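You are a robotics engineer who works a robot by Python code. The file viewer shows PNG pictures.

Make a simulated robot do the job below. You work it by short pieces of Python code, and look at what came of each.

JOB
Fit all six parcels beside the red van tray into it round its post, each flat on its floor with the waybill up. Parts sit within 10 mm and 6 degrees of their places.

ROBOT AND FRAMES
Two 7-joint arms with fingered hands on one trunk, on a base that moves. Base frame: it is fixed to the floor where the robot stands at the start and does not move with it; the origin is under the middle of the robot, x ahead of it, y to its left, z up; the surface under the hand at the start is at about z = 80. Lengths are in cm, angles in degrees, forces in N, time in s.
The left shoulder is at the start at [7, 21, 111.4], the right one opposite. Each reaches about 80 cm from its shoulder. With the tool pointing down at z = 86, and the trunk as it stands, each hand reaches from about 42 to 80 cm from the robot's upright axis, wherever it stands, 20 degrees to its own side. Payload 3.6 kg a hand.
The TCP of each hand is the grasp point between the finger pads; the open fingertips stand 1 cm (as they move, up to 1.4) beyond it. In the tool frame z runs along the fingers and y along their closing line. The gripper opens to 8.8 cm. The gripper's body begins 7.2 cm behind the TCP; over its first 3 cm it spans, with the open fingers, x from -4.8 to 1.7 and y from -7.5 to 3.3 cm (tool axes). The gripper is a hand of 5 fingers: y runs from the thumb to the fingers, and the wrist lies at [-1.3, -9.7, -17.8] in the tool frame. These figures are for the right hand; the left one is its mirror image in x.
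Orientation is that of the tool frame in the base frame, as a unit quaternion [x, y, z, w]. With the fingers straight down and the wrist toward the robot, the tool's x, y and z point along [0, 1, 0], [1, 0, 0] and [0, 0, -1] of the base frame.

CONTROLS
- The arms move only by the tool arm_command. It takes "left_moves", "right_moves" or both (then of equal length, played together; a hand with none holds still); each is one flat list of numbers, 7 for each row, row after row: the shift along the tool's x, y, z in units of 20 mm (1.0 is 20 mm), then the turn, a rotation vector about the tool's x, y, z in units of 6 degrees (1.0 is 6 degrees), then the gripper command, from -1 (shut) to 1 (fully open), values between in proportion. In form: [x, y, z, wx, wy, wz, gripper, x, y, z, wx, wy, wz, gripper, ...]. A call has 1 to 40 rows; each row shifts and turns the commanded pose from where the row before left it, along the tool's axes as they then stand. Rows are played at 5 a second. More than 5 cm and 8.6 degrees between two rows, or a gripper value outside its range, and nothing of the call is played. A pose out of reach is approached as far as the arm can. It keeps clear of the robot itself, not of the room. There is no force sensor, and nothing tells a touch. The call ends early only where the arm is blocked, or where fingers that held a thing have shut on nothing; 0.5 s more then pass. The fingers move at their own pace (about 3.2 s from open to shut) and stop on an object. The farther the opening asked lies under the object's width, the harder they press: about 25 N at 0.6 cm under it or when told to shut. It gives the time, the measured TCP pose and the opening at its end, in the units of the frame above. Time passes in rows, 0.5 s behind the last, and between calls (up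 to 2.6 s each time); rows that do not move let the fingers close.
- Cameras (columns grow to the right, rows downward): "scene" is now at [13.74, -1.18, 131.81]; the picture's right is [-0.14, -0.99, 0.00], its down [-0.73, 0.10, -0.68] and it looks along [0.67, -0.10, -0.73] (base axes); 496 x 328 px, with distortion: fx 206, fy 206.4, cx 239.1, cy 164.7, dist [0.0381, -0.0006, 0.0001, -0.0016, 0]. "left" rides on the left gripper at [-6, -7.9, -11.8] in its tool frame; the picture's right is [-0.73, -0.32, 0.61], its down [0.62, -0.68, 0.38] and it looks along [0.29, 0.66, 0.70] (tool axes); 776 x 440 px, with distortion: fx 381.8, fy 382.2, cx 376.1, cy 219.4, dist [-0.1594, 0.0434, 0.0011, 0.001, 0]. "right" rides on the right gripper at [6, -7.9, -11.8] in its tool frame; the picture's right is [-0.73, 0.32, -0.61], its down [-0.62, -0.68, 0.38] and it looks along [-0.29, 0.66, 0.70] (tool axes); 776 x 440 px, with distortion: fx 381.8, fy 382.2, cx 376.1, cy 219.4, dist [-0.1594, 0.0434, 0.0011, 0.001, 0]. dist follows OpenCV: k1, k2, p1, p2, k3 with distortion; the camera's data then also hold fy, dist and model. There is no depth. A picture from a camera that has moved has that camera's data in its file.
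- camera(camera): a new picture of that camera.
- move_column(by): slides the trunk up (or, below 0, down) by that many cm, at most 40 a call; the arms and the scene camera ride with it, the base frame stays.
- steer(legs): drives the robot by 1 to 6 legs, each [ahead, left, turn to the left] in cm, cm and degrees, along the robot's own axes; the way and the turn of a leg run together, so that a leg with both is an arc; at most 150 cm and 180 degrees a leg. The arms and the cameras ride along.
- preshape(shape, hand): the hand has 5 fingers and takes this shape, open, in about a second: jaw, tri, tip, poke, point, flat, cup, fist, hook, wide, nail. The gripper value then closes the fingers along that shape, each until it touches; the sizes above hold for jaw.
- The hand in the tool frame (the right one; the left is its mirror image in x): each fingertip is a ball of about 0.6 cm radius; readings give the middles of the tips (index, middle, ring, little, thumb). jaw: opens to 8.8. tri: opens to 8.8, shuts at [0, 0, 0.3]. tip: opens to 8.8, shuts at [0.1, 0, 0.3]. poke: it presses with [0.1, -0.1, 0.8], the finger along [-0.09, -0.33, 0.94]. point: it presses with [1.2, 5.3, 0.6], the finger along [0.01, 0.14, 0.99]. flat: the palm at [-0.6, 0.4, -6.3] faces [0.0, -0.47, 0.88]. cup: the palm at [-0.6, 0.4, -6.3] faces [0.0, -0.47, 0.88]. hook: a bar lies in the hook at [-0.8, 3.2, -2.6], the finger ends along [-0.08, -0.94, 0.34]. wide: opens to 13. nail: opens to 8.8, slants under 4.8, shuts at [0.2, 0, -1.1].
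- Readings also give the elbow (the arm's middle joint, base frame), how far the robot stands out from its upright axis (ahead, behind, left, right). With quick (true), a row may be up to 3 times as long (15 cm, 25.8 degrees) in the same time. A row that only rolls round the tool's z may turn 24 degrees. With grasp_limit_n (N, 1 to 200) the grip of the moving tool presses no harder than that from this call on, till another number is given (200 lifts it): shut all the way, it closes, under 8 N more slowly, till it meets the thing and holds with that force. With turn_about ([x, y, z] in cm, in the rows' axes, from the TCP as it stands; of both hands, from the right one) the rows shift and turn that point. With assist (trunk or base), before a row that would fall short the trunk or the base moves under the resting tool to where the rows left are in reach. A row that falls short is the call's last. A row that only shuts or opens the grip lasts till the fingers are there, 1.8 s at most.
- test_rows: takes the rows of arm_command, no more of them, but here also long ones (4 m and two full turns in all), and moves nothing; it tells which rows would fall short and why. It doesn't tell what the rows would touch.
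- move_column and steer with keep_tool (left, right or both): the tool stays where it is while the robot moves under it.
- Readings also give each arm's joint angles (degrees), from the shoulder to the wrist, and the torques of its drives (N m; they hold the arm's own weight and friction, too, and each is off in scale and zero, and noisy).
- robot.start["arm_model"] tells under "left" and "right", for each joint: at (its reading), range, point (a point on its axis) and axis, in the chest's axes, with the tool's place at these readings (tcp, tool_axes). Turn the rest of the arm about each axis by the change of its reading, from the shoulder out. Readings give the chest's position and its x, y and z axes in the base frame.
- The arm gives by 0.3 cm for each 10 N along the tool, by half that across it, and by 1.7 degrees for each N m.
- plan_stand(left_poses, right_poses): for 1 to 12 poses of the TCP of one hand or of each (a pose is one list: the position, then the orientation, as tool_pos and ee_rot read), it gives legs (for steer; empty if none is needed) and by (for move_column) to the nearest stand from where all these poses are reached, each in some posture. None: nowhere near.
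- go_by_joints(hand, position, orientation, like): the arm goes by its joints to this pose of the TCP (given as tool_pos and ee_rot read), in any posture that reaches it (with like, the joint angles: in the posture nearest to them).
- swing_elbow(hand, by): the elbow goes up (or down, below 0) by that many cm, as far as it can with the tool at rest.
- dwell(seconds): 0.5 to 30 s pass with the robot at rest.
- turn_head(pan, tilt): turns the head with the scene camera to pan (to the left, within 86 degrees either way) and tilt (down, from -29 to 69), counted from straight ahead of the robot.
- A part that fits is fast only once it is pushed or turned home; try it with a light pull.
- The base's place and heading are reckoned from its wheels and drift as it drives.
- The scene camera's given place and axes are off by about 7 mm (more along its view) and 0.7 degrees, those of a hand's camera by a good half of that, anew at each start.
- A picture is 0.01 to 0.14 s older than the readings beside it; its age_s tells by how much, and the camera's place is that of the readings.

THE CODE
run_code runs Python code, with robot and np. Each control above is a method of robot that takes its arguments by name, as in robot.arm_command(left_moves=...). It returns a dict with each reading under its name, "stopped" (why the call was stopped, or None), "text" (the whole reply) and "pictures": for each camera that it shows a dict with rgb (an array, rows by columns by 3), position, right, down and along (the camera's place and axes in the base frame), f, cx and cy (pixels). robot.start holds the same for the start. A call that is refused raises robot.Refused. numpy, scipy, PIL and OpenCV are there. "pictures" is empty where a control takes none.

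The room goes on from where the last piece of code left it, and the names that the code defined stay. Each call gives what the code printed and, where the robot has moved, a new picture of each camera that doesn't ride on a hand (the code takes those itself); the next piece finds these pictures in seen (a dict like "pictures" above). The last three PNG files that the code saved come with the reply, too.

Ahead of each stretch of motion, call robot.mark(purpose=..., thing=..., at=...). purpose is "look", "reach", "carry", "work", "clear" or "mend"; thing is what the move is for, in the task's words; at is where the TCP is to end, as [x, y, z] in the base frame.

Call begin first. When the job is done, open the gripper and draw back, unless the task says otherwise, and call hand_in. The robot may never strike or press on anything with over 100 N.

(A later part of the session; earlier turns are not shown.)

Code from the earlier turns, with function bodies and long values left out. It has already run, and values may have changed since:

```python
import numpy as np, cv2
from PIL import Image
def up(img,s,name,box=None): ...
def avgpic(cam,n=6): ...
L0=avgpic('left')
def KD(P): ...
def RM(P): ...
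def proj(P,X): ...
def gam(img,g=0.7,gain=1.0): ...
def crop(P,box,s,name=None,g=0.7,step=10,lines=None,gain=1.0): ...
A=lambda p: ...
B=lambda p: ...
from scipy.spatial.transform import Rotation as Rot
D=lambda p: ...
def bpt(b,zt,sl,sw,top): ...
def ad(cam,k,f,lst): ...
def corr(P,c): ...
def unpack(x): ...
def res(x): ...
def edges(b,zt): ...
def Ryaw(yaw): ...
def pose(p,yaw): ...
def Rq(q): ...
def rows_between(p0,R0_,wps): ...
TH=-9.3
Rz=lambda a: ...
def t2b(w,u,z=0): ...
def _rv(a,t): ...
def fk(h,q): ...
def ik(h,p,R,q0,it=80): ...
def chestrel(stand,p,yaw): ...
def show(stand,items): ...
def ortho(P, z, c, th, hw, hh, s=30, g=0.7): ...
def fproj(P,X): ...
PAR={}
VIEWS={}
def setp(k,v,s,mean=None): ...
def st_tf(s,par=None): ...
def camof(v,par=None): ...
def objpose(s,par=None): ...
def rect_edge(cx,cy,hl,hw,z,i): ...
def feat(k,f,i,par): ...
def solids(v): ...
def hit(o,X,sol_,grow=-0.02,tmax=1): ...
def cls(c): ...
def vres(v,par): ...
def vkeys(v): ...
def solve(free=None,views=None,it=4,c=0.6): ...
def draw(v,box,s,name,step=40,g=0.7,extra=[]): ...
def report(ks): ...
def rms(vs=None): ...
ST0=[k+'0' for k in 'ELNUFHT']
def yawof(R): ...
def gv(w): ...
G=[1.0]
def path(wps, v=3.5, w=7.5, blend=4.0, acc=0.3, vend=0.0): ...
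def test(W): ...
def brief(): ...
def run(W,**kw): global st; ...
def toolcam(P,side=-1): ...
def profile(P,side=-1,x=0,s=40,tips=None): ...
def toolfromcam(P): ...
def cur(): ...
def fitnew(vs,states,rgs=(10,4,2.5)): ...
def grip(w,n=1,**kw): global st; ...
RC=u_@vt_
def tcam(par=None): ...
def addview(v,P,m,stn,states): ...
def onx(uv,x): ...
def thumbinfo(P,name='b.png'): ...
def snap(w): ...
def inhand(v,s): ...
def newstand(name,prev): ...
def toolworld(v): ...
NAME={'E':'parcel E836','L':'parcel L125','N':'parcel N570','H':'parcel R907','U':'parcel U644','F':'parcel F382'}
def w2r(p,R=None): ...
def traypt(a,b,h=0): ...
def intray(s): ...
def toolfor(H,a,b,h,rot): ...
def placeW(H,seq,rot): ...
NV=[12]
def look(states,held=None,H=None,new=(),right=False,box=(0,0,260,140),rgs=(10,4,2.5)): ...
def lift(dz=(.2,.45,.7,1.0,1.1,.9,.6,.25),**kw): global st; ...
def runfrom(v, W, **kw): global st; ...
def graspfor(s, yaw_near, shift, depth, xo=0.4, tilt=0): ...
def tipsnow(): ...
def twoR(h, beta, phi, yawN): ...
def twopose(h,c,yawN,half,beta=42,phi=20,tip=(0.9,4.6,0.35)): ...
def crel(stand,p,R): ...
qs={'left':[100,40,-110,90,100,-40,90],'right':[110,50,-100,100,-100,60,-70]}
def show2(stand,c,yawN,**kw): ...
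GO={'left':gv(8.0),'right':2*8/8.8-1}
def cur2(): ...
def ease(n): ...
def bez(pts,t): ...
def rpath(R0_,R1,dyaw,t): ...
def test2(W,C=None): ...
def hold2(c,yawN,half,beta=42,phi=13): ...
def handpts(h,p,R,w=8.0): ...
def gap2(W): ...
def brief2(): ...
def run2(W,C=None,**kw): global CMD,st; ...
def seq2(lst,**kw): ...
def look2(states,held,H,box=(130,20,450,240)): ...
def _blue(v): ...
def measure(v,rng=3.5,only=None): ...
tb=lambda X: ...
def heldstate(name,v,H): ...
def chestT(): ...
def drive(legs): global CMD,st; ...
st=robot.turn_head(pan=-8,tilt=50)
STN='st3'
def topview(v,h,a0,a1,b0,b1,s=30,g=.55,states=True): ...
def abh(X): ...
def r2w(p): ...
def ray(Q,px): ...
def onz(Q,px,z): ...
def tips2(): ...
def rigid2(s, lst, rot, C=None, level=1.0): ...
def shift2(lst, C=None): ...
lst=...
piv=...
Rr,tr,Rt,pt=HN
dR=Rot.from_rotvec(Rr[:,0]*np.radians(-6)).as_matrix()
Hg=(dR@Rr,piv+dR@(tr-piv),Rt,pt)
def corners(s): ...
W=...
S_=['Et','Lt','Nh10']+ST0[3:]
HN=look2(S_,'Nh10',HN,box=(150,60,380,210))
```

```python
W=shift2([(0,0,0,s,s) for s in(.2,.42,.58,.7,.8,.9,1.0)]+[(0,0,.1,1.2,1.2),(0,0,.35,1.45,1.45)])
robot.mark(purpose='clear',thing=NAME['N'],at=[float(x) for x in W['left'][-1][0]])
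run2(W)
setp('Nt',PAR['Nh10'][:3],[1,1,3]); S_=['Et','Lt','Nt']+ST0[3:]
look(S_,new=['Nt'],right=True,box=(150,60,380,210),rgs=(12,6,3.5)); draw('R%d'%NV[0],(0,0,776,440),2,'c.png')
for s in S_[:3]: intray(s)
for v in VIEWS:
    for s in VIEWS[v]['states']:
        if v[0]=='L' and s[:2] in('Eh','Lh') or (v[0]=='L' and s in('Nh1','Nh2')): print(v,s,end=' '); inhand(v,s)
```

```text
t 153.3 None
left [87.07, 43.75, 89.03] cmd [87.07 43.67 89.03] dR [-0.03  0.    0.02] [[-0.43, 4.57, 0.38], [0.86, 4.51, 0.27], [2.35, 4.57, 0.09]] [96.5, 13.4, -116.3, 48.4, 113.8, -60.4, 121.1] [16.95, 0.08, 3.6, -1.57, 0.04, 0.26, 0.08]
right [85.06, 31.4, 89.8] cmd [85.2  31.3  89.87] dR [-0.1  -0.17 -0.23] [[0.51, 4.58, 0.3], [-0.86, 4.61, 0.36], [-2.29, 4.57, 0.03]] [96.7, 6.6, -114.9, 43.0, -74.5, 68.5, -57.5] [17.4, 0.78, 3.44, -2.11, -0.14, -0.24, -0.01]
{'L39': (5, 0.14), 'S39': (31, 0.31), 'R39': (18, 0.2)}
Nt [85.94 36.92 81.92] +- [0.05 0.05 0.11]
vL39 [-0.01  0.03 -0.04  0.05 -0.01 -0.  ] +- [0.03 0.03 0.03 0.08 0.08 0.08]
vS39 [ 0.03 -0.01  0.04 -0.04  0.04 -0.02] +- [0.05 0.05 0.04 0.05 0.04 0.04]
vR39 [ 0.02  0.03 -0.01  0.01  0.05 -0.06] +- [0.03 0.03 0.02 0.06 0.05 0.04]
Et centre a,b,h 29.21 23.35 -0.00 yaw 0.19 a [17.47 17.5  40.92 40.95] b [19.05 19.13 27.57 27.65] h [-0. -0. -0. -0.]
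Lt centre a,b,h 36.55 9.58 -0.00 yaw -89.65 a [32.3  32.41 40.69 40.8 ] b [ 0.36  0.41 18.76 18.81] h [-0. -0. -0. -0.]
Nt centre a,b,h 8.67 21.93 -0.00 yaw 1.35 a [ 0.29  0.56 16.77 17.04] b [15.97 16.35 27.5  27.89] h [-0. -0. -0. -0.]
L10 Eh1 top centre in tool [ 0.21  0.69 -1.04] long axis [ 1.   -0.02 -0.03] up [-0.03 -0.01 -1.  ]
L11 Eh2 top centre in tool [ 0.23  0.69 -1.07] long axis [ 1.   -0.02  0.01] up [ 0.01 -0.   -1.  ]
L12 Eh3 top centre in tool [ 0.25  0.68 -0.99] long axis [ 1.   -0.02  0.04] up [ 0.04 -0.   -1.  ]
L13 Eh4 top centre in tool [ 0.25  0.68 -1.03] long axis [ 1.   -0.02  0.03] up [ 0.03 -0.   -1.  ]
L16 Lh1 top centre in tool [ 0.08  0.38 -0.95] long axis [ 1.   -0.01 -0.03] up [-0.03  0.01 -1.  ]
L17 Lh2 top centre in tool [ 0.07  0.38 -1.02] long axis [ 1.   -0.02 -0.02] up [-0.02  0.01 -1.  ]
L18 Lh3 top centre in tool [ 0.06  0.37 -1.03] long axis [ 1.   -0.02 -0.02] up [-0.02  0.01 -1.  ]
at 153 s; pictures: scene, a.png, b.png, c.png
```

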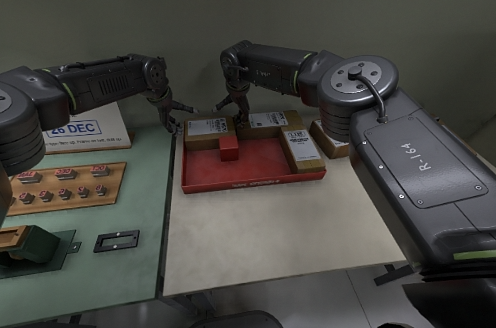

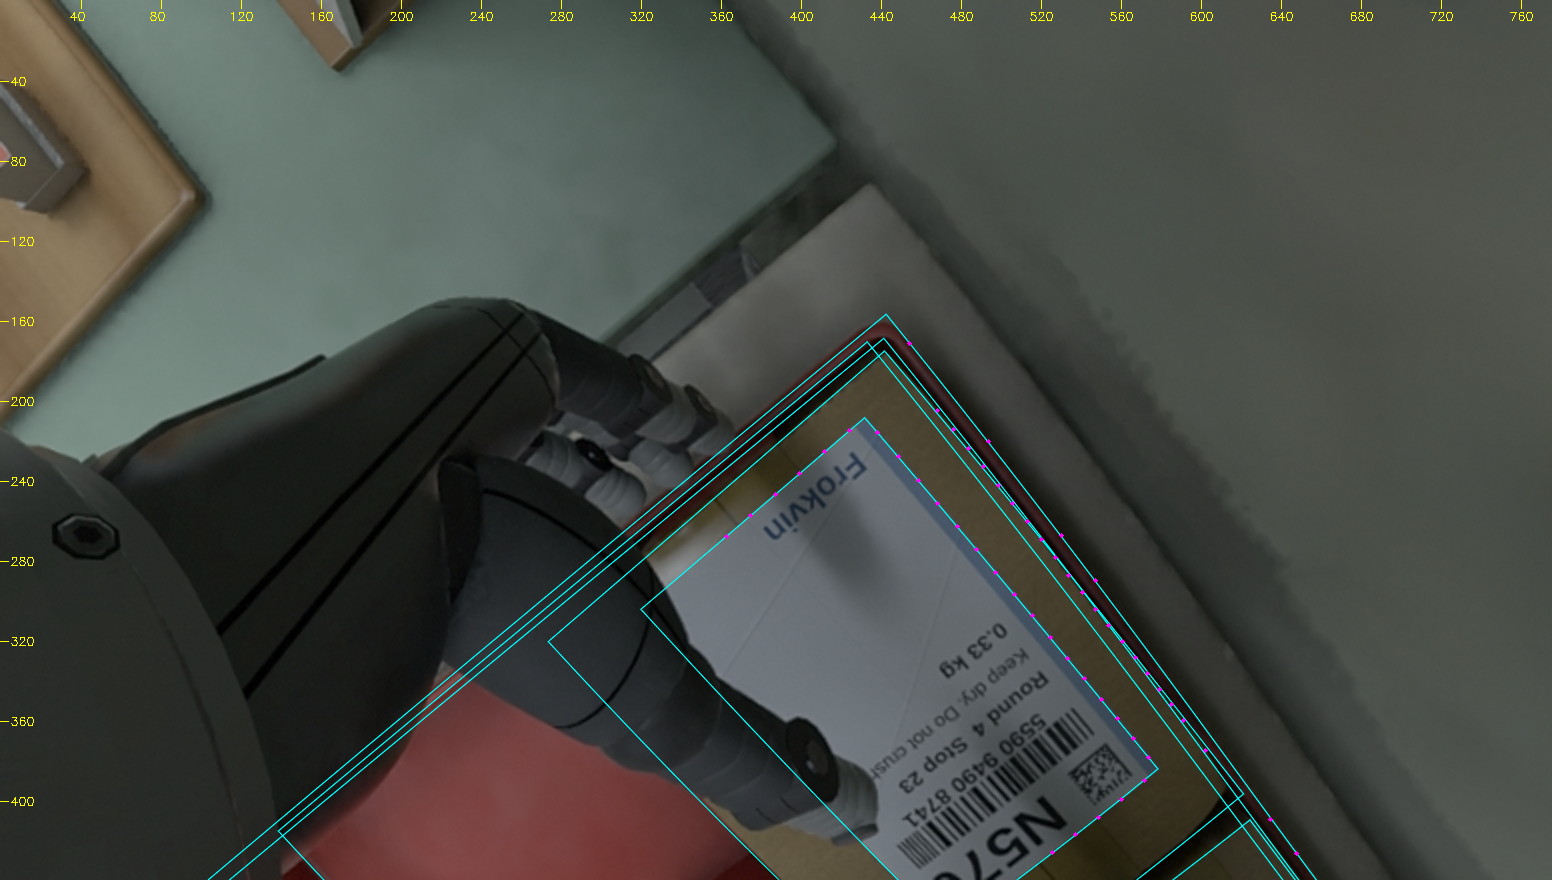

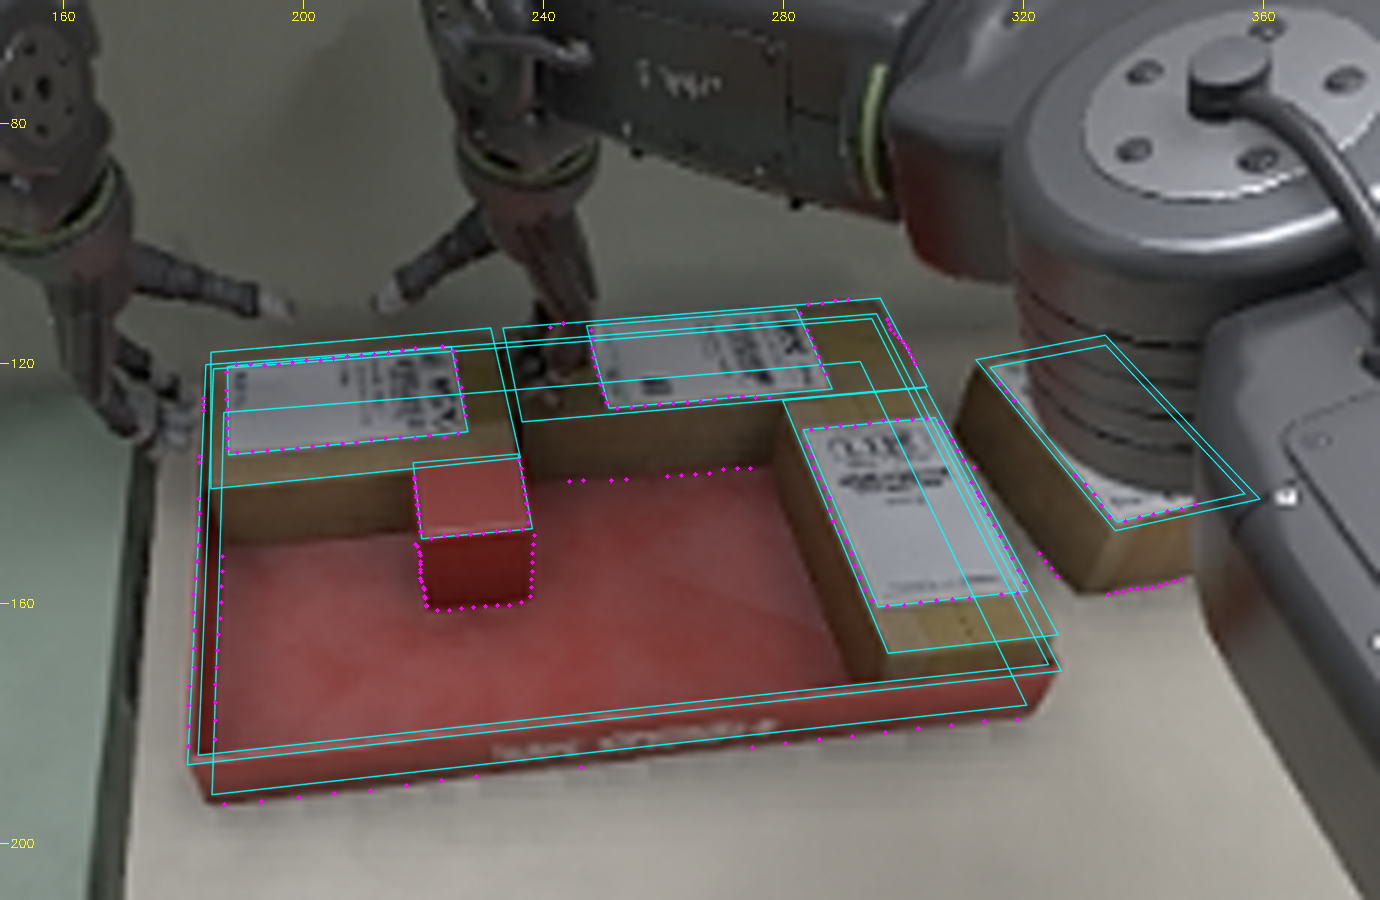

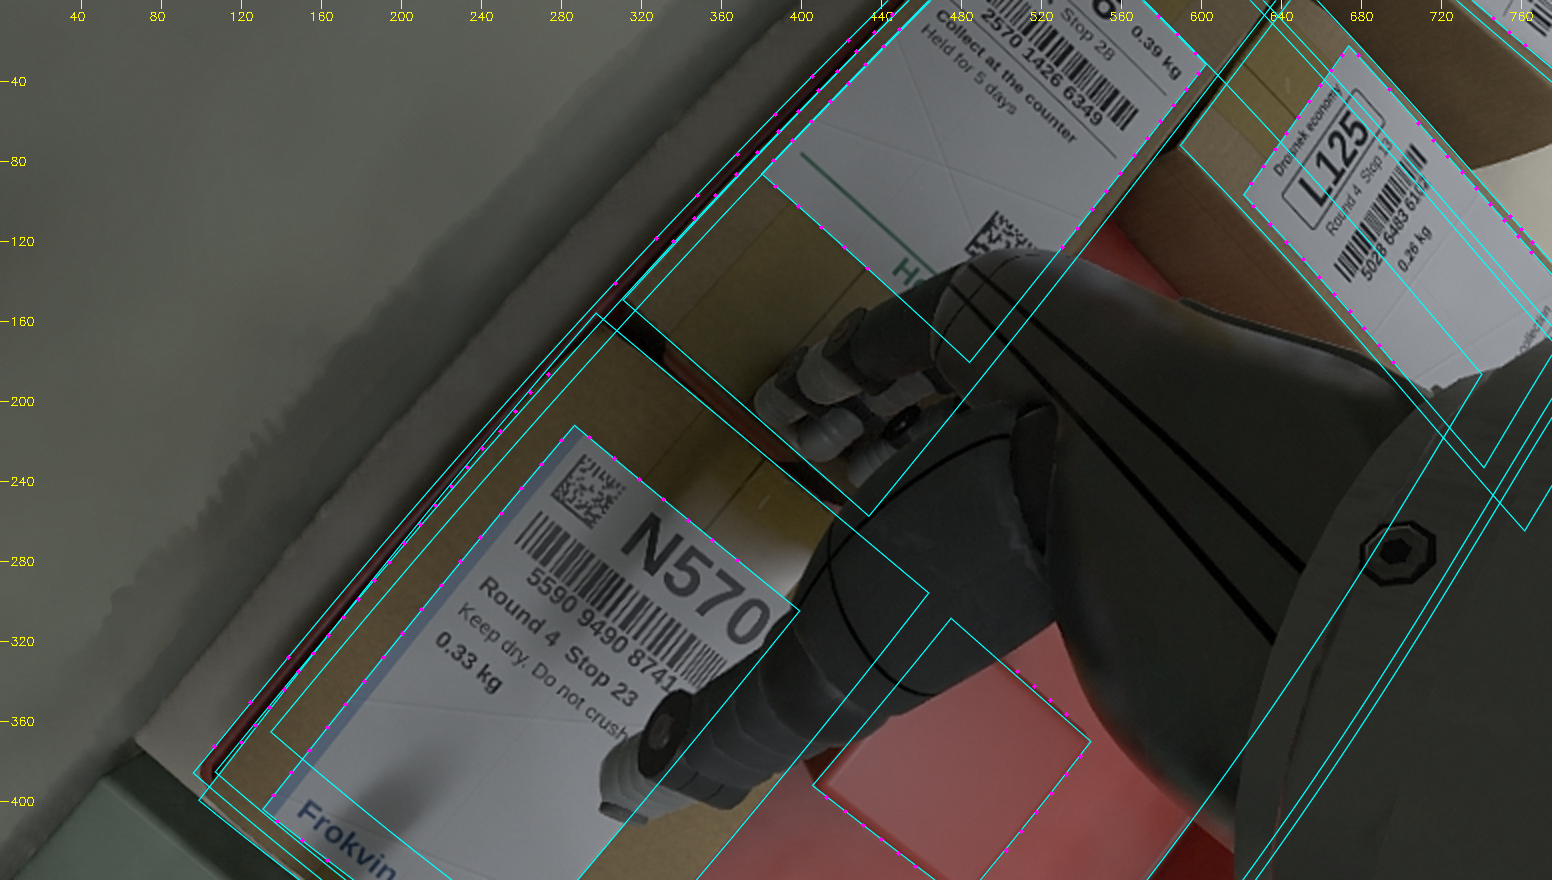

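```python
print(qs)
for s in ['H0','U0','F0']: print(s,tb(np.r_[PAR[s][:2],80]),PAR[s][2]-TH)
for n,(a,b) in dict(H=(21.5,5),U=(24.5,14.5),F=(5.5,8)).items(): print(n,tb(traypt(a,b)))
qs={h:np.array(st[h+'_joint angles']) for h in GO}
def rel2(x,y,z,yaw,half,dz=0,**kw):
    out=[]
    for h in GO:
        p,R=twopose(h,[x,y,z-111.4-dz],yaw,half,**kw); q,e,m,el=ik(h,p,R,qs[h],it=50); out.append((q,e,m,el))
    return out
for yaw in(-40,-50,-60,-70):
  for phi in(13,):
    print('yaw',yaw,'phi',phi)
    for x in(45,55,63,70):
        print(x,' '.join('%4d:%s'%(y,'/'.join('%3.0f'%(o[2] if o[1]<.3 else -o[1]) for o in rel2(x,y,84,yaw,10.5,beta=42,phi=phi))) for y in(-30,-20,-10,0,10,20)))
```

```text
{'left': [100, 40, -110, 90, 100, -40, 90], 'right': [110, 50, -100, 100, -100, 60, -70]}
H0 [ 66.85 -25.13  80.  ] -6.757227256835968
U0 [71.21  9.28 80.  ] 8.056188343229701
F0 [ 41.9  -24.53  80.  ] 98.62211333647588
H [61.88 37.52 80.54]
U [71.38 34.5  80.54]
F [64.92 53.52 80.54]
yaw -40 phi 13
45  -30:  3/  7  -20: 23/  6  -10: 25/  7    0: 24/ 15   10: 22/ 21   20: 18/  9
55  -30:-18/ 12  -20:  9/ 13  -10: 19/ 16    0: 20/ 19   10: 19/ 19   20: 16/ 10
63  -30:-18/ 16  -20: -8/ 17  -10: -3/ 18    0: -1/ 18   10:  6/ 16   20: -1/  5
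70  -30:-23/ 18  -20:-16/ 18  -10:-11/ 18    0: -9/ 16   10: -8/ 11   20:-10/ -9
yaw -50 phi 13
45  -30: -4/  3  -20: 20/  4  -10: 24/  6    0: 24/ 16   10: 21/ 20   20: 17/  5
55  -30:-22/ 10  -20: -2/ 12  -10: 15/ 16    0: 17/ 19   10: 16/ 17   20: 13/  6
63  -30:-20/ 15  -20:-10/ 15  -10: -6/ 17    0: -3/ 17   10: -3/ 14   20: -4/  1
70  -30:-25/ 17  -20:-18/ 17  -10:-14/ 16    0:-12/ 15   10:-11/  9   20:-12/-11
yaw -60 phi 13
45  -30:-21/ -1  -20: 16/  3  -10: 22/  7    0: 22/ 18   10: 20/ 16   20: 16/  1
55  -30:-23/  8  -20: -5/ 11  -10:  8/ 16    0: 13/ 18   10: 13/ 15   20:  9/  1
63  -30:-22/ 13  -20:-13/ 14  -10: -9/ 16    0: -6/ 16   10: -5/ 12   20: -6/ -7
70  -30:-28/ 15  -20:-21/ 15  -10:-17/ 15    0:-14/ 12   10:-13/  6   20:-14/-26
yaw -70 phi 13
45  -30:-13/ -2  -20: 10/  3  -10: 19/  9    0: 20/ 20   10: 19/ 12   20: 15/ -3
55  -30:-24/  7  -20: -7/ 11  -10: -2/ 16    0:  7/ 17   10:  8/ 13   20:  5/ -4
63  -30:-25/ 12  -20:-16/ 13  -10:-11/ 15    0: -8/ 14   10: -7/  9   20: -8/-16
70  -30:-32/ 14  -20:-25/ 14  -10:-20/ 13    0:-16/ 10   10:-15/  0   20:-16/-28
at 153 s; pictures: none, as the robot has not moved
```

```python
for v in VIEWS:
    if v[0]=='S' or VIEWS[v]['m']=='scene':
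        Q=VIEWS[v]['P']; print(v,np.round(tb(Q['position']),1),round(np.degrees(np.arctan2(Q['along'][1],Q['along'][0]))-TH),end=' | ')
Image.fromarray(cv2.resize(gam(VIEWS['S20']['P']['rgb'],.5),None,fx=3,fy=3,interpolation=cv2.INTER_CUBIC)).save('a.png')
def two(stand,c,yawN,half,bl,br,phi,z=None):
    out=[]
    for h,b in(('left',bl),('right',br)):
        q,e,m,el=ik(h,*crel(stand,*twopose(h,c,yawN,half,b,phi)),qs[h],it=50); out.append((q,e,m,el))
    W={h:[twopose(h,c,yawN,half-.85,b,phi)] for h,b in(('left',bl),('right',br))}
    return out,gap2(W)[0]
def ms(o): return '/'.join('%3.0f'%(x[2] if x[1]<.3 else -x[1]) for x in o[0])
cH=np.r_[PAR['H0'][:2],83.7]; print()
for bl,br in((42,42),(30,42),(22,42),(22,52)):
  for phi in(13,22):
    print('beta',bl,br,'phi',phi,'gap %.1f'%two((13,0,-30,0),cH,PAR['H0'][2]-90,10.85,bl,br,phi)[1])
    for u in(-4,4,12):
        print('  u',u,' '.join('%d:%s'%(hd,ms(two((13,u,hd,0),cH,PAR['H0'][2]-90,10.85,bl,br,phi))) for hd in(-20,-28,-36,-44)))
```

```text
S0 [ 13.8   1.1 131.8] 1 | S1 [ 11.6   1.9 129.5] 9 | S3 [ 11.6   1.8 129.5] 9 | S4 [ 21.9  -0.1 129.6] 0 | S5 [ 21.9   0.  129.6] 0 | S13 [ 21.9   0.  129.6] 0 | S14 [ 21.6   0.1 129.6] 0 | S15 [ 21.5   0.1 129.6] 0 | S16 [ 21.6   0.1 129.6] 0 | S17 [ 21.8   0.  129.7] 0 | S18 [ 21.8   0.  129.8] 0 | S19 [ 23.5   2.6 131.5] 16 | S20 [ 23.5   2.5 131.6] 16 | S21 [ 23.5   2.5 131.6] 16 | S23 [ 23.5   2.5 131.6] 16 | S24 [ 23.5   2.5 131.6] 16 | S25 [ 23.5   2.5 131.6] 16 | S26 [ 23.5   2.5 131.6] 16 | S28 [ 23.5   2.5 131.6] 16 | S29 [ 23.7   2.7 131.5] 16 | S30 [ 23.6   2.7 131.6] 16 | S31 [ 23.7   2.7 131.6] 16 | S32 [ 23.7   2.6 131.5] 16 | S33 [ 23.3  49.4 131.5] -8 | S34 [ 23.5  49.3 131.4] -8 | S35 [ 23.2  49.2 131.4] -8 | S36 [ 23.4  49.3 131.5] -8 | S37 [ 23.5  49.3 131.4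] -8 | S38 [ 23.5  49.3 131.5] -8 | S39 [ 23.4  49.3 131.5] -8 | 
beta 42 42 phi 13 gap 5.1
  u -4 -20: -4/ 15 -28: -1/ 14 -36:  9/ 10 -44: 13/  1
  u 4 -20:-10/ 15 -28: -6/ 15 -36: -3/ 14 -44:  6/ 10
  u 12 -20:-16/ 14 -28:-13/ 15 -36: -9/ 14 -44: -5/ 13
beta 42 42 phi 22 gap 5.1
  u -4 -20: -3/ 11 -28:  9/  9 -36: 15/  4 -44: 18/ -5
  u 4 -20: -8/ 12 -28: -4/ 11 -36: -1/ 10 -44: 14/  4
  u 12 -20:-14/ 11 -28:-10/ 12 -36: -6/ 11 -44: -3/  9
beta 30 42 phi 13 gap 4.2
  u -4 -20: 13/ 15 -28: 19/ 14 -36: 21/ 10 -44: 21/  1
  u 4 -20: -5/ 15 -28: -2/ 15 -36: 17/ 14 -44: 20/ 10
  u 12 -20:-12/ 14 -28: -8/ 15 -36: -4/ 14 -44: -1/ 13
beta 30 42 phi 22 gap 4.2
  u -4 -20: 21/ 11 -28: 25/  9 -36: 27/  4 -44: 27/ -5
  u 4 -20: -3/ 12 -28: 19/ 11 -36: 24/ 10 -44: 26/  4
  u 12 -20:-10/ 11 -28: -6/ 12 -36: -2/ 11 -44: 22/  9
beta 22 42 phi 13 gap 3.1
  u -4 -20: 22/ 15 -28: 24/ 14 -36: 24/ 10 -44: 23/  1
  u 4 -20: -2/ 15 -28: 20/ 15 -36: 23/ 14 -44: 23/ 10
  u 12 -20:-11/ 14 -28: -6/ 15 -36: -2/ 14 -44: 20/ 13
beta 22 42 phi 22 gap 3.1
  u -4 -20: 29/ 11 -28: 31/  9 -36: 31/  4 -44: 30/ -5
  u 4 -20:  8/ 12 -28: 28/ 11 -36: 30/ 10 -44: 30/  4
  u 12 -20: -7/ 11 -28: -3/ 12 -36: 25/ 11 -44: 29/  9
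beta 22 52 phi 13 gap 5.7
  u -4 -20: 22/ 18 -28: 24/ 18 -36: 24/ 15 -44: 23/  7
  u 4 -20: -2/ 17 -28: 20/ 19 -36: 23/ 19 -44: 23/ 16
  u 12 -20:-11/ 16 -28: -6/ 19 -36: -2/ 20 -44: 20/ 20
beta 22 52 phi 22 gap 5.7
  u -4 -20: 29/ 14 -28: 31/ 13 -36: 31/  8 -44: 30/  0
  u 4 -20:  8/ 14 -28: 28/ 15 -36: 30/ 15 -44: 30/ 10
  u 12 -20: -7/ 13 -28: -3/ 15 -36: 25/ 16 -44: 29/ 16
at 153 s; pictures: a.png
```

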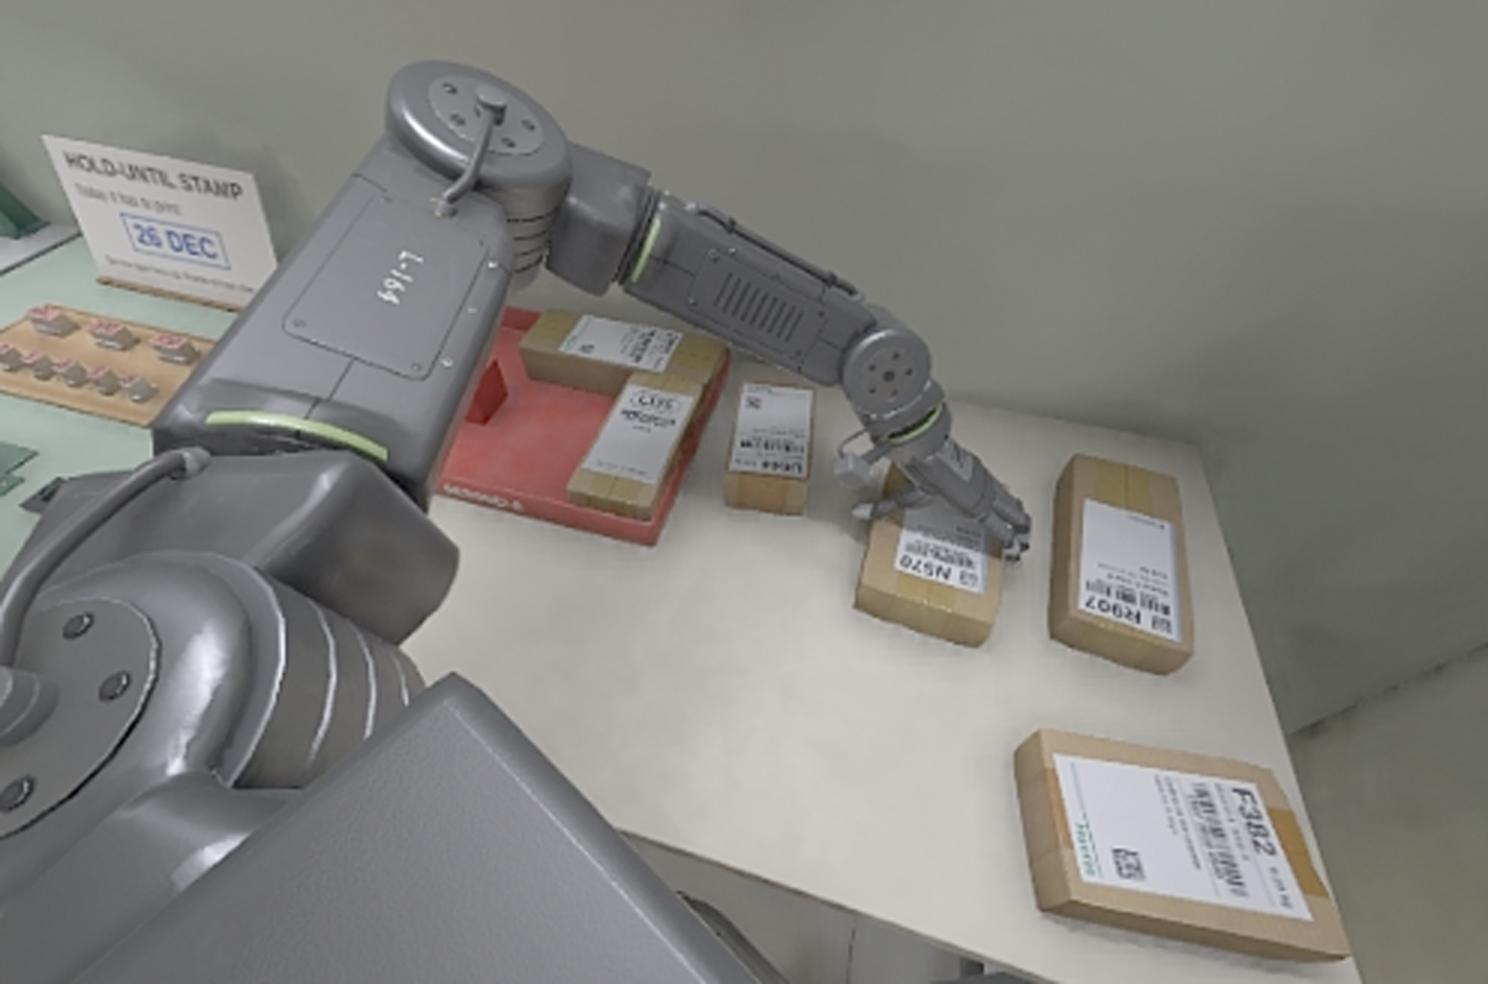

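```python
print(VIEWS['R39']['P'].keys())
stand=(9.9,50.6,0,0)
for nm,p,yaw in(('pick',np.r_[PAR['U0'][:2],84.8],-91),('pick other way',np.r_[PAR['U0'][:2],84.8],89),('place',traypt(24.5,14.5,5),-9)):
    q,e,m,el=ik('right',*crel(stand,p,Ryaw(yaw)),qs['right']); print(nm,np.round(q),e,m,el)
report(['U0','sU']); intray('U0')
draw('R39',(476,0,776,200),5,'a.png')
```

```text
dict_keys(['position', 'right', 'down', 'along', 'f', 'cx', 'cy', 'fy', 'dist', 'model', 'age_s', 'rgb'])
pick [ 100.   37. -130.   64. -104.   75.  -66.] 3.6308707927332346e-14 5.513817251146534 [ 32.43 -37.83   2.72]
pick other way [  82.   29. -109.    2.  -34.   81.   56.] 14.58097443528372 0.0 [ 34.52 -33.38  -4.98]
place [  95.   38. -112.   91. -123.   53. -110.] 5.75728813821681e-14 28.31506310500867 [ 32.7  -37.58   1.14]
U0 [71.77 -2.35 -1.24] +- [0.04 0.04 0.05]
sU [14.39  8.52  5.62 -0.15  0.03] +- [0.05 0.05 0.01 0.03 0.03]
U0 centre a,b,h 49.72 14.39 -0.43 yaw -81.81 a [44.48 46.53 52.91 54.96] b [ 6.66  7.87 20.91 22.12] h [-0.43 -0.43 -0.43 -0.43]
at 153 s; pictures: a.png
```

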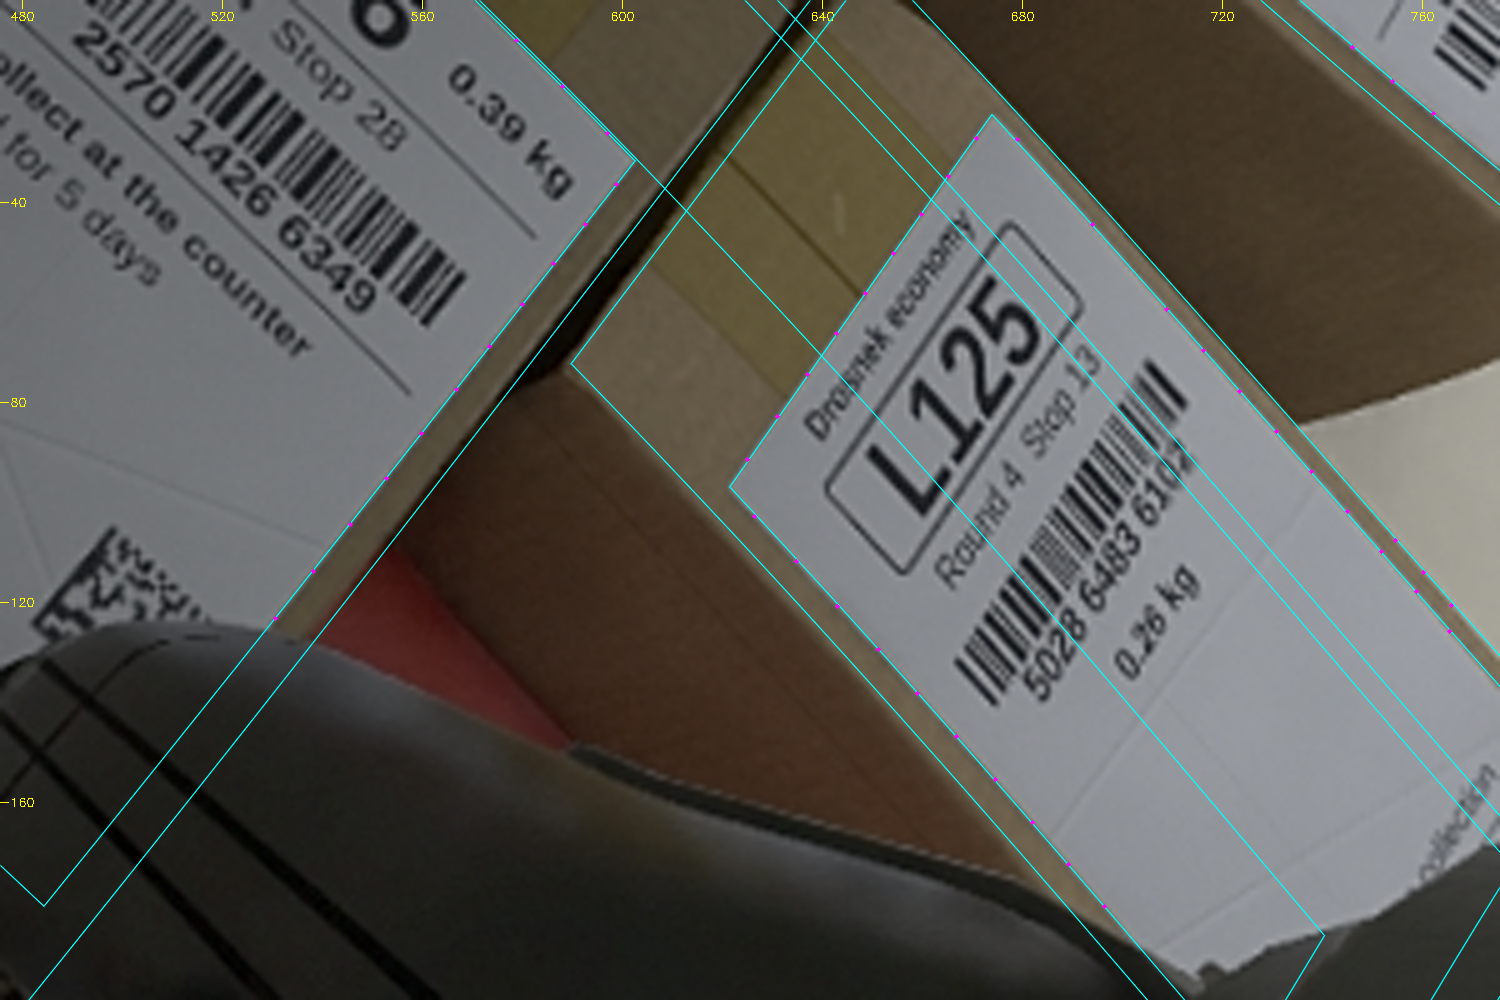

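```python
print(RC, L0.keys())
for dz in(0,6,10,14):
    stand=(9.9,50.6,0,dz); s='dz %d '%dz
    for nm,p,yaw in(('pick',np.r_[PAR['U0'][:2]+[0,1.2],84.8],-91),('hover',np.r_[PAR['U0'][:2]+[0,1.2],90],-91),('lift',np.r_[PAR['U0'][:2]+[0,1.2],92.5],-75),('place',traypt(24.5,14.5,5),-9)):
        q,e,m,el=ik('right',*crel(stand,p,Ryaw(yaw)),qs['right']); s+=f' {nm} {np.round(q).astype(int)} e{e:.1f} m{m:.0f}'
    print(s)
    for stand in((14,3,-30,dz),(15,6,-34,dz)):
        o=two(stand,cH,PAR['H0'][2]-90,10.85,28,46,15); print('   H pick',stand,ms(o),np.round(o[0][0][0]),np.round(o[0][1][0]),np.round(o[0][0][3]),np.round(o[0][1][3]))
    print('   H place',[(hd,ms(two((14,3,hd,dz),traypt(19,5,3.6),TH,10.85,28,46,15))) for hd in(5,15,25,35)])
    print('   F pick',[(hd,ms(two((14,3,hd,dz),np.r_[PAR['F0'][:2],84.5],PAR['F0'][2]-90,8.35,48,38,13))) for hd in(-5,-15,-25,-35)])
    print('   F place',[(u,hd,ms(two((12,u,hd,dz),traypt(5.5,8,5),TH+90,8.35,48,38,13))) for u in(22,30) for hd in(20,30)])
```

```text
[[-0.73 -0.32  0.61]
 [ 0.62 -0.68  0.38]
 [ 0.29  0.66  0.7 ]] dict_keys(['position', 'right', 'down', 'along', 'f', 'cx', 'cy', 'fy', 'dist', 'model', 'age_s', 'rgb'])
dz 0  pick [ 101   36 -131   66 -103   76  -64] e0.0 m5 hover [ 109   37 -134   68  -99   79  -67] e0.0 m2 lift [ 112   44 -130   77 -107   75  -79] e0.0 m6 place [  95   38 -112   91 -123   53 -110] e0.0 m28
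   H pick (14, 3, -30, 0)  19/ 16 [  89.    8. -106.   41.  104.  -62.   55.] [ 111.    5. -126.   95.  -86.   65.   61.] [37. 23. -1.] [ 36. -21.   9.]
   H pick (15, 6, -34, 0)  20/ 17 [  90.   11. -107.   42.  103.  -61.   59.] [ 110.    5. -125.   93.  -87.   64.   56.] [37. 24. -1.] [ 36. -21.   9.]
   H place [(5, ' 14/  3'), (15, ' 18/ 16'), (25, ' 21/ 22'), (35, ' 21/ 21')]
   F pick [(-5, '-40/  1'), (-15, '-48/  7'), (-25, '-58/ 14'), (-35, '-57/ 22')]
   F place [(22, 20, '-34/ -5'), (22, 30, '-34/ -1'), (30, 20, '-42/  8'), (30, 30, '-27/ 16')]
dz 6  pick [  91   35 -126   60 -108   73  -63] e0.0 m8 hover [ 100   36 -130   65 -104   76  -64] e0.0 m5 lift [ 103   44 -127   75 -112   72  -75] e0.0 m9 place [  86   36 -110   87 -131   50 -107] e0.0 m31
   H pick (14, 3, -30, 6)  22/ 16 [  81.    5. -101.   33.   98.  -59.   51.] [ 101.    5. -125.   91.  -96.   65.   64.] [37. 21. -5.] [ 37. -21.   4.]
   H pick (15, 6, -34, 6)  23/ 17 [  82.    8. -102.   35.   97.  -58.   55.] [ 100.    5. -125.   90.  -96.   64.   59.] [37. 22. -5.] [ 37. -21.   4.]
   H place [(5, ' 20/  2'), (15, ' 22/ 15'), (25, ' 24/ 22'), (35, ' 24/ 22')]
   F pick [(-5, '-23/  5'), (-15, '-13/ 10'), (-25, '-16/ 17'), (-35, '-17/ 24')]
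   F place [(22, 20, '-37/ -6'), (22, 30, '-31/ -2'), (30, 20, '-45/  9'), (30, 30, '-38/ 19')]
dz 10  pick [  84   33 -123   54 -110   70  -63] e0.0 m11 hover [  93   35 -127   62 -107   73  -63] e0.0 m8 lift [  96   43 -124   73 -115   69  -73] e0.0 m12 place [  80   34 -109   83 -135   47 -106] e0.0 m29
   H pick (14, 3, -30, 10)  16/ 16 [ 75.  -1. -94.  18.  94. -58.  43.] [  94.    5. -125.   88. -101.   65.   65.] [36. 17. -8.] [ 38. -21.   0.]
   H pick (15, 6, -34, 10)  22/ 17 [ 76.   3. -96.  24.  94. -57.  49.] [  93.    5. -124.   86. -102.   64.   60.] [36. 20. -8.] [ 38. -21.   0.]
   H place [(5, ' 25/  1'), (15, ' 25/ 15'), (25, ' 26/ 23'), (35, ' 26/ 23')]
   F pick [(-5, '-13/  8'), (-15, '-13/ 14'), (-25, '-12/ 21'), (-35, '-13/ 25')]
   F place [(22, 20, '-33/ -7'), (22, 30, '-28/ -3'), (30, 20, '-36/ -1'), (30, 30, '-34/ 21')]
dz 14  pick [  77   30 -119   46 -113   67  -65] e0.0 m14 hover [  86   34 -124   56 -110   71  -63] e0.0 m10 lift [  90   42 -121   69 -119   67  -72] e0.0 m14 place [  75   32 -108   77 -139   44 -105] e0.0 m25
   H pick (14, 3, -30, 14)  -2/ 16 [ 70.  -9. -90.   2.  95. -55.  32.] [  87.    4. -124.   83. -107.   65.   64.] [ 35.  13. -10.] [ 37. -21.  -3.]
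   H pick (15, 6, -34, 14)  -1/ 17 [ 70.  -8. -89.   2.  93. -55.  35.] [  86.    4. -123.   82. -108.   64.   59.] [ 35.  14. -10.] [ 37. -21.  -4.]
   H place [(5, ' 29/ -2'), (15, ' 28/ 14'), (25, ' 28/ 23'), (35, ' 28/ 24')]
   F pick [(-5, ' -8/ 13'), (-15, ' -8/ 19'), (-25, ' -8/ 25'), (-35, ' -8/ 27')]
   F place [(22, 20, '-13/ -8'), (22, 30, '-12/ -4'), (30, 20, '-17/ -2'), (30, 30, '-14/ 22')]
at 153 s; pictures: none, as the robot has not moved
```

```python
HAND=['right']; MX=np.diag([-1.,1,1]); RCS={'left':RC,'right':MX@RC@MX}; CP={'left':np.array([-6,-7.9,-11.8]),'right':np.array([6,-7.9,-11.8])}
def tcamh(h):
    c=PAR['c'+h]; Q=dict(L0); Q['position']=CP[h]+c[:3]@RCS[h]; Q['right'],Q['down'],Q['along']=cv2.Rodrigues(np.radians(c[3:]))[0]@RCS[h]; return Q
def toolworld(v):
    Q=camof(v); T=tcamh(VIEWS[v]['m']); Rt=RM(Q).T@RM(T); return Q['position']-Rt@T['position'],Rt
def inhand(v,s):
    pt,Rt=toolworld(v); R,t=objpose(s); top=Rt.T@(R@[0,0,PAR['s'+s[0]][2]]+t-pt); Rr=Rt.T@R
    print('top centre in tool',top,'long axis',Rr[:,0],'up',Rr[:,2]); return Rr,Rt.T@(t-pt),Rt,pt
def curh(h):
    P=robot.camera(camera=h)['pictures'][h]; R=RM(P).T@RCS[h]; return P['position']-R@CP[h],R
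def cur2(): return {h:curh(h) for h in GO}
print(cur2(),CMD)
def column(by):
    global st,CMD
    o0,R0_=chestT(); st=robot.move_column(by=by); o1,R1_=chestT(); CMD={h:(p+[0,0,(o1-o0)[2]],R) for h,(p,R) in CMD.items()}; brief2(); print(o0,o1)
def pathh(h,wps,v=3.5,w=7.5,blend=4.0,acc=0.3,n=None):
    p0,R0_=CMD[h]; K=[np.r_[p0,0,0,0,GO[h]]]
    for p,R,g in wps:
        R=Ryaw(R) if np.isscalar(R) else R; K.append(np.r_[p,Rot.from_matrix(R@R0_.T).as_rotvec(degrees=True),g])
    K=np.array(K); met=lambda d:np.maximum(np.linalg.norm(d[...,:3],axis=-1)/v,np.linalg.norm(d[...,3:6],axis=-1)/w); pts=[K[0]]
    for i in range(1,len(K)-1):
        la,lb=np.linalg.norm((K[i]-K[i-1])[:3]),np.linalg.norm((K[i+1]-K[i])[:3])
        a=K[i]+(K[i-1]-K[i])*min(.45,blend/max(la,1e-6)); b=K[i]+(K[i+1]-K[i])*min(.45,blend/max(lb,1e-6))
        pts+=[(1-t)**2*a+2*t*(1-t)*K[i]+t*t*b for t in np.linspace(0,1,12)]
    pts=np.array(pts+[K[-1]]); s=np.r_[0,np.cumsum(met(np.diff(pts,axis=0))+1e-9)]
    for m in([n] if n else range(1,200)):
        i=np.arange(m); sp=np.minimum(1,np.minimum((i+1)*acc,(m-i)*acc*.8))
        if sp.sum()>=s[-1]: break
    si=np.cumsum(sp)/sp.sum()*s[-1]; Qs=np.stack([np.interp(si,s,pts[:,j]) for j in range(7)],1)
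    return [(q[:3],Rot.from_rotvec(q[3:6],degrees=True).as_matrix()@R0_,float(np.clip(q[6],-1,1))) for q in Qs]
def run2(W,C=None,**kw):
    global st,CMD
    C=C or CMD; st=robot.arm_command(**{h+'_moves':rows_between(*C[h],W[h]) for h in W},**kw); CMD=dict(CMD)
    for h in W: CMD[h]=W[h][-1][:2]; GO[h]=W[h][-1][2]
    G[0]=GO['left']; brief2()
    if st['stopped']: print(st['text'])
robot.mark(purpose='clear',thing=NAME['N'],at=[float(x) for x in CMD['left'][0]+[0,0,7]])
column(7)
pg,Rg=graspfor('U0',-91,1.3,0.95,xo=-0.3)
fw=Rz(TH)@[1,0,0]; lf=Rz(TH)@[0,1,0]
Wr=pathh('right',[(pg+[0,0,4.5],Rg,1.0)],w=6)
pl,Rl=hold2(traypt(6,4,14),TH,10,beta=34,phi=14)['left']
Wl=pathh('left',[(pl,Rl,GO['left'])],n=len(Wr))
W={'left':Wl,'right':Wr}; print(test2(W,CMD),gap2(W))
print(np.round([abh(r2w(p+R@[-2.3,4.8,0]))[0] for p,R,g in Wr],1)); print(np.round([abh(r2w(p+R@CP['right']))[0] for p,R,g in Wr],1))
```

```text
{'left': (array([87.13, 43.66, 88.94]), array([[-0.97,  0.24,  0.05],
       [ 0.13,  0.66, -0.74],
       [-0.21, -0.71, -0.67]])), 'right': (array([85.  , 31.28, 89.9 ]), array([[ 0.97,  0.02,  0.24],
       [-0.12, -0.81,  0.57],
       [ 0.21, -0.58, -0.78]]))} {'left': (array([87.07, 43.67, 89.03]), array([[-0.97,  0.24,  0.05],
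       [ 0.13,  0.65, -0.75],
       [-0.21, -0.72, -0.66]])), 'right': (array([85.2 , 31.3 , 89.87]), array([[ 0.97,  0.02,  0.25],
       [-0.13, -0.81,  0.57],
       [ 0.21, -0.59, -0.78]]))}
t 154.7 None
left [87.07, 43.78, 95.9] cmd [87.07 43.67 96.1 ] dR [-0.12  0.12 -0.02] [[-0.43, 4.57, 0.38], [0.86, 4.51, 0.27], [2.35, 4.57, 0.09]] [96.7, 13.4, -117.1, 48.8, 114.3, -59.9, 121.1] [16.85, 0.07, 3.64, -1.73, 0.03, 0.17, 0.09]
right [85.01, 31.39, 96.74] cmd [85.2  31.3  96.94] dR [-0.1  -0.17 -0.23] [[0.51, 4.58, 0.3], [-0.86, 4.61, 0.36], [-2.29, 4.57, 0.03]] [96.6, 6.5, -114.8, 43.0, -74.5, 68.5, -57.6] [17.42, 0.81, 3.78, -2.07, -0.07, -0.1, 0.01]
[ 18.25  48.19 111.53] [ 18.37  48.24 118.6 ]
13 ['every row is in reach']
True [ 5.06  7.14 10.35 13.98 17.59 19.76 21.72 23.47 25.36 27.3  28.84 29.89 30.43]
[[19.4 20.1 13. ]
 [21.5 19.7 12.7]
 [24.7 19.  12.3]
 [28.2 18.3 11.8]
 [31.7 17.5 11.4]
 [35.1 16.8 11. ]
 [38.6 16.1 10.5]
 [42.  15.3 10.1]
 [45.4 14.6  9.7]
 [48.6 13.9  9.3]
 [51.1 13.4  9. ]
 [52.7 13.1  8.8]
 [53.5 12.9  8.7]]
[[15.8 24.6 31.3]
 [17.2 24.3 30.8]
 [19.3 23.9 30.1]
 [21.7 23.4 29.2]
 [24.1 22.8 28.2]
 [26.4 22.3 27.2]
 [28.8 21.8 26.1]
 [31.3 21.2 24.9]
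 [33.7 20.7 23.7]
 [36.1 20.1 22.5]
 [37.9 19.7 21.5]
 [39.1 19.5 20.9]
 [39.7 19.3 20.5]]
at 155 s; pictures: scene
```

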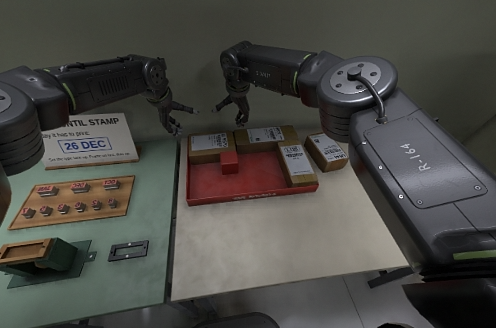

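```python
robot.mark(purpose='reach',thing=NAME['U'],at=[float(x) for x in pg])
run2(W)
st=robot.preshape(shape='wide',hand='right'); GO['right']=1.0; brief2(); print(st['right_fingertips'],st['right_width'])
def lookh(states,held=None,H=None,new=(),cams=('right',),box=(150,60,380,210),rgs=(10,4,2.5)):
    NV[0]+=1; n=NV[0]; robot.camera(camera=cams[0]); vs=[]
    for c in cams: vs.append(c[0].upper()+'%d'%n); addview(vs[-1],avgpic(c,3),c,STN,states)
    vs.append('S%d'%n); addview(vs[-1],avgpic('scene',6),'scene',STN,states)
    if held: heldstate(held,vs[0],H)
    fitnew(vs,([held] if held else [])+list(new)+['v'+v for v in vs],rgs)
    draw(vs[0],(0,0,776,440),2,'a.png'); draw(vs[-1],box,int(1600/(box[2]-box[0])),'b.png')
    if len(cams)>1: draw(vs[1],(0,0,776,440),2,'c.png')
    return inhand(vs[0],held) if held else None
setp('U1',PAR['U0'],[.5,.5,2]); S_=['Et','Lt','Nt','U1']+ST0[4:]
lookh(S_,new=['U1'],cams=('right','left'),box=(160,90,390,230)); inhand('R%d'%NV[0],'U1'); print(toolworld('R%d'%NV[0])[0],r2w(CMD['right'][0]))
```

```text
t 158.5 None
left [70.2, 48.82, 97.4] cmd [70.15 48.84 97.5 ] dR [-0.16 -0.04  0.28] [[-0.43, 4.57, 0.38], [0.86, 4.51, 0.27], [2.35, 4.57, 0.09]] [117.4, 29.9, -127.1, 109.3, 90.5, -60.6, 165.8] [11.69, -0.5, 4.35, -1.73, -0.21, 0.09, 0.03]
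right [72.31, -1.02, 89.06] cmd [72.4  -0.98 89.28] dR [0.12 0.11 0.07] [[0.47, 4.93, 0.25], [-0.79, 5.07, 0.31], [-2.33, 5.13, 0.03]] [99.7, 33.1, -135.8, 63.4, -99.8, 71.5, -62.6] [14.83, -1.31, 3.78, -3.07, -0.29, 0.21, -0.02]
t 159.4 None
left [70.27, 48.88, 97.44] cmd [70.15 48.84 97.5 ] dR [-0.16 -0.04  0.28] [[-0.43, 4.57, 0.38], [0.86, 4.51, 0.27], [2.35, 4.57, 0.09]] [117.4, 30.0, -127.1, 109.3, 90.5, -60.6, 165.8] [12.23, -1.19, 4.61, -1.63, -0.11, 0.01, 0.06]
right [72.32, -0.99, 89.07] cmd [72.4  -0.98 89.28] dR [0.12 0.11 0.07] [[0.51, 6.97, -1.17], [-0.93, 6.85, -0.9], [-2.29, 6.92, -1.22]] [99.7, 33.0, -135.8, 63.4, -99.8, 71.5, -62.6] [15.34, -0.89, 3.47, -2.74, -0.39, 0.17, -0.01]
[[0.51, 6.97, -1.17], [-0.93, 6.85, -0.9], [-2.29, 6.92, -1.22], [-3.75, 6.18, -2.78], [0.0, -6.99, -1.2]] 12.88
{'R40': (13, 0.28), 'L40': (16, 0.32), 'S40': (41, 0.26)}
U1 [71.77 -2.37 -1.31] +- [0.05 0.05 0.13]
vR40 [-0.1   0.12 -0.04 -0.02 -0.02  0.01] +- [0.04 0.04 0.04 0.06 0.06 0.07]
vL40 [ 0.01  0.04 -0.02 -0.01 -0.02 -0.03] +- [0.03 0.04 0.04 0.07 0.07 0.06]
vS40 [ 0.05 -0.01  0.04 -0.02  0.01 -0.  ] +- [0.05 0.05 0.04 0.04 0.04 0.03]
top centre in tool [-0.29  1.26  3.43] long axis [ 1. -0. -0.] up [-0. -0. -1.]
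[72.09 -1.11 89.19] [[72.12 -1.05 89.28]]
at 159 s; pictures: scene, a.png, b.png, c.png
```

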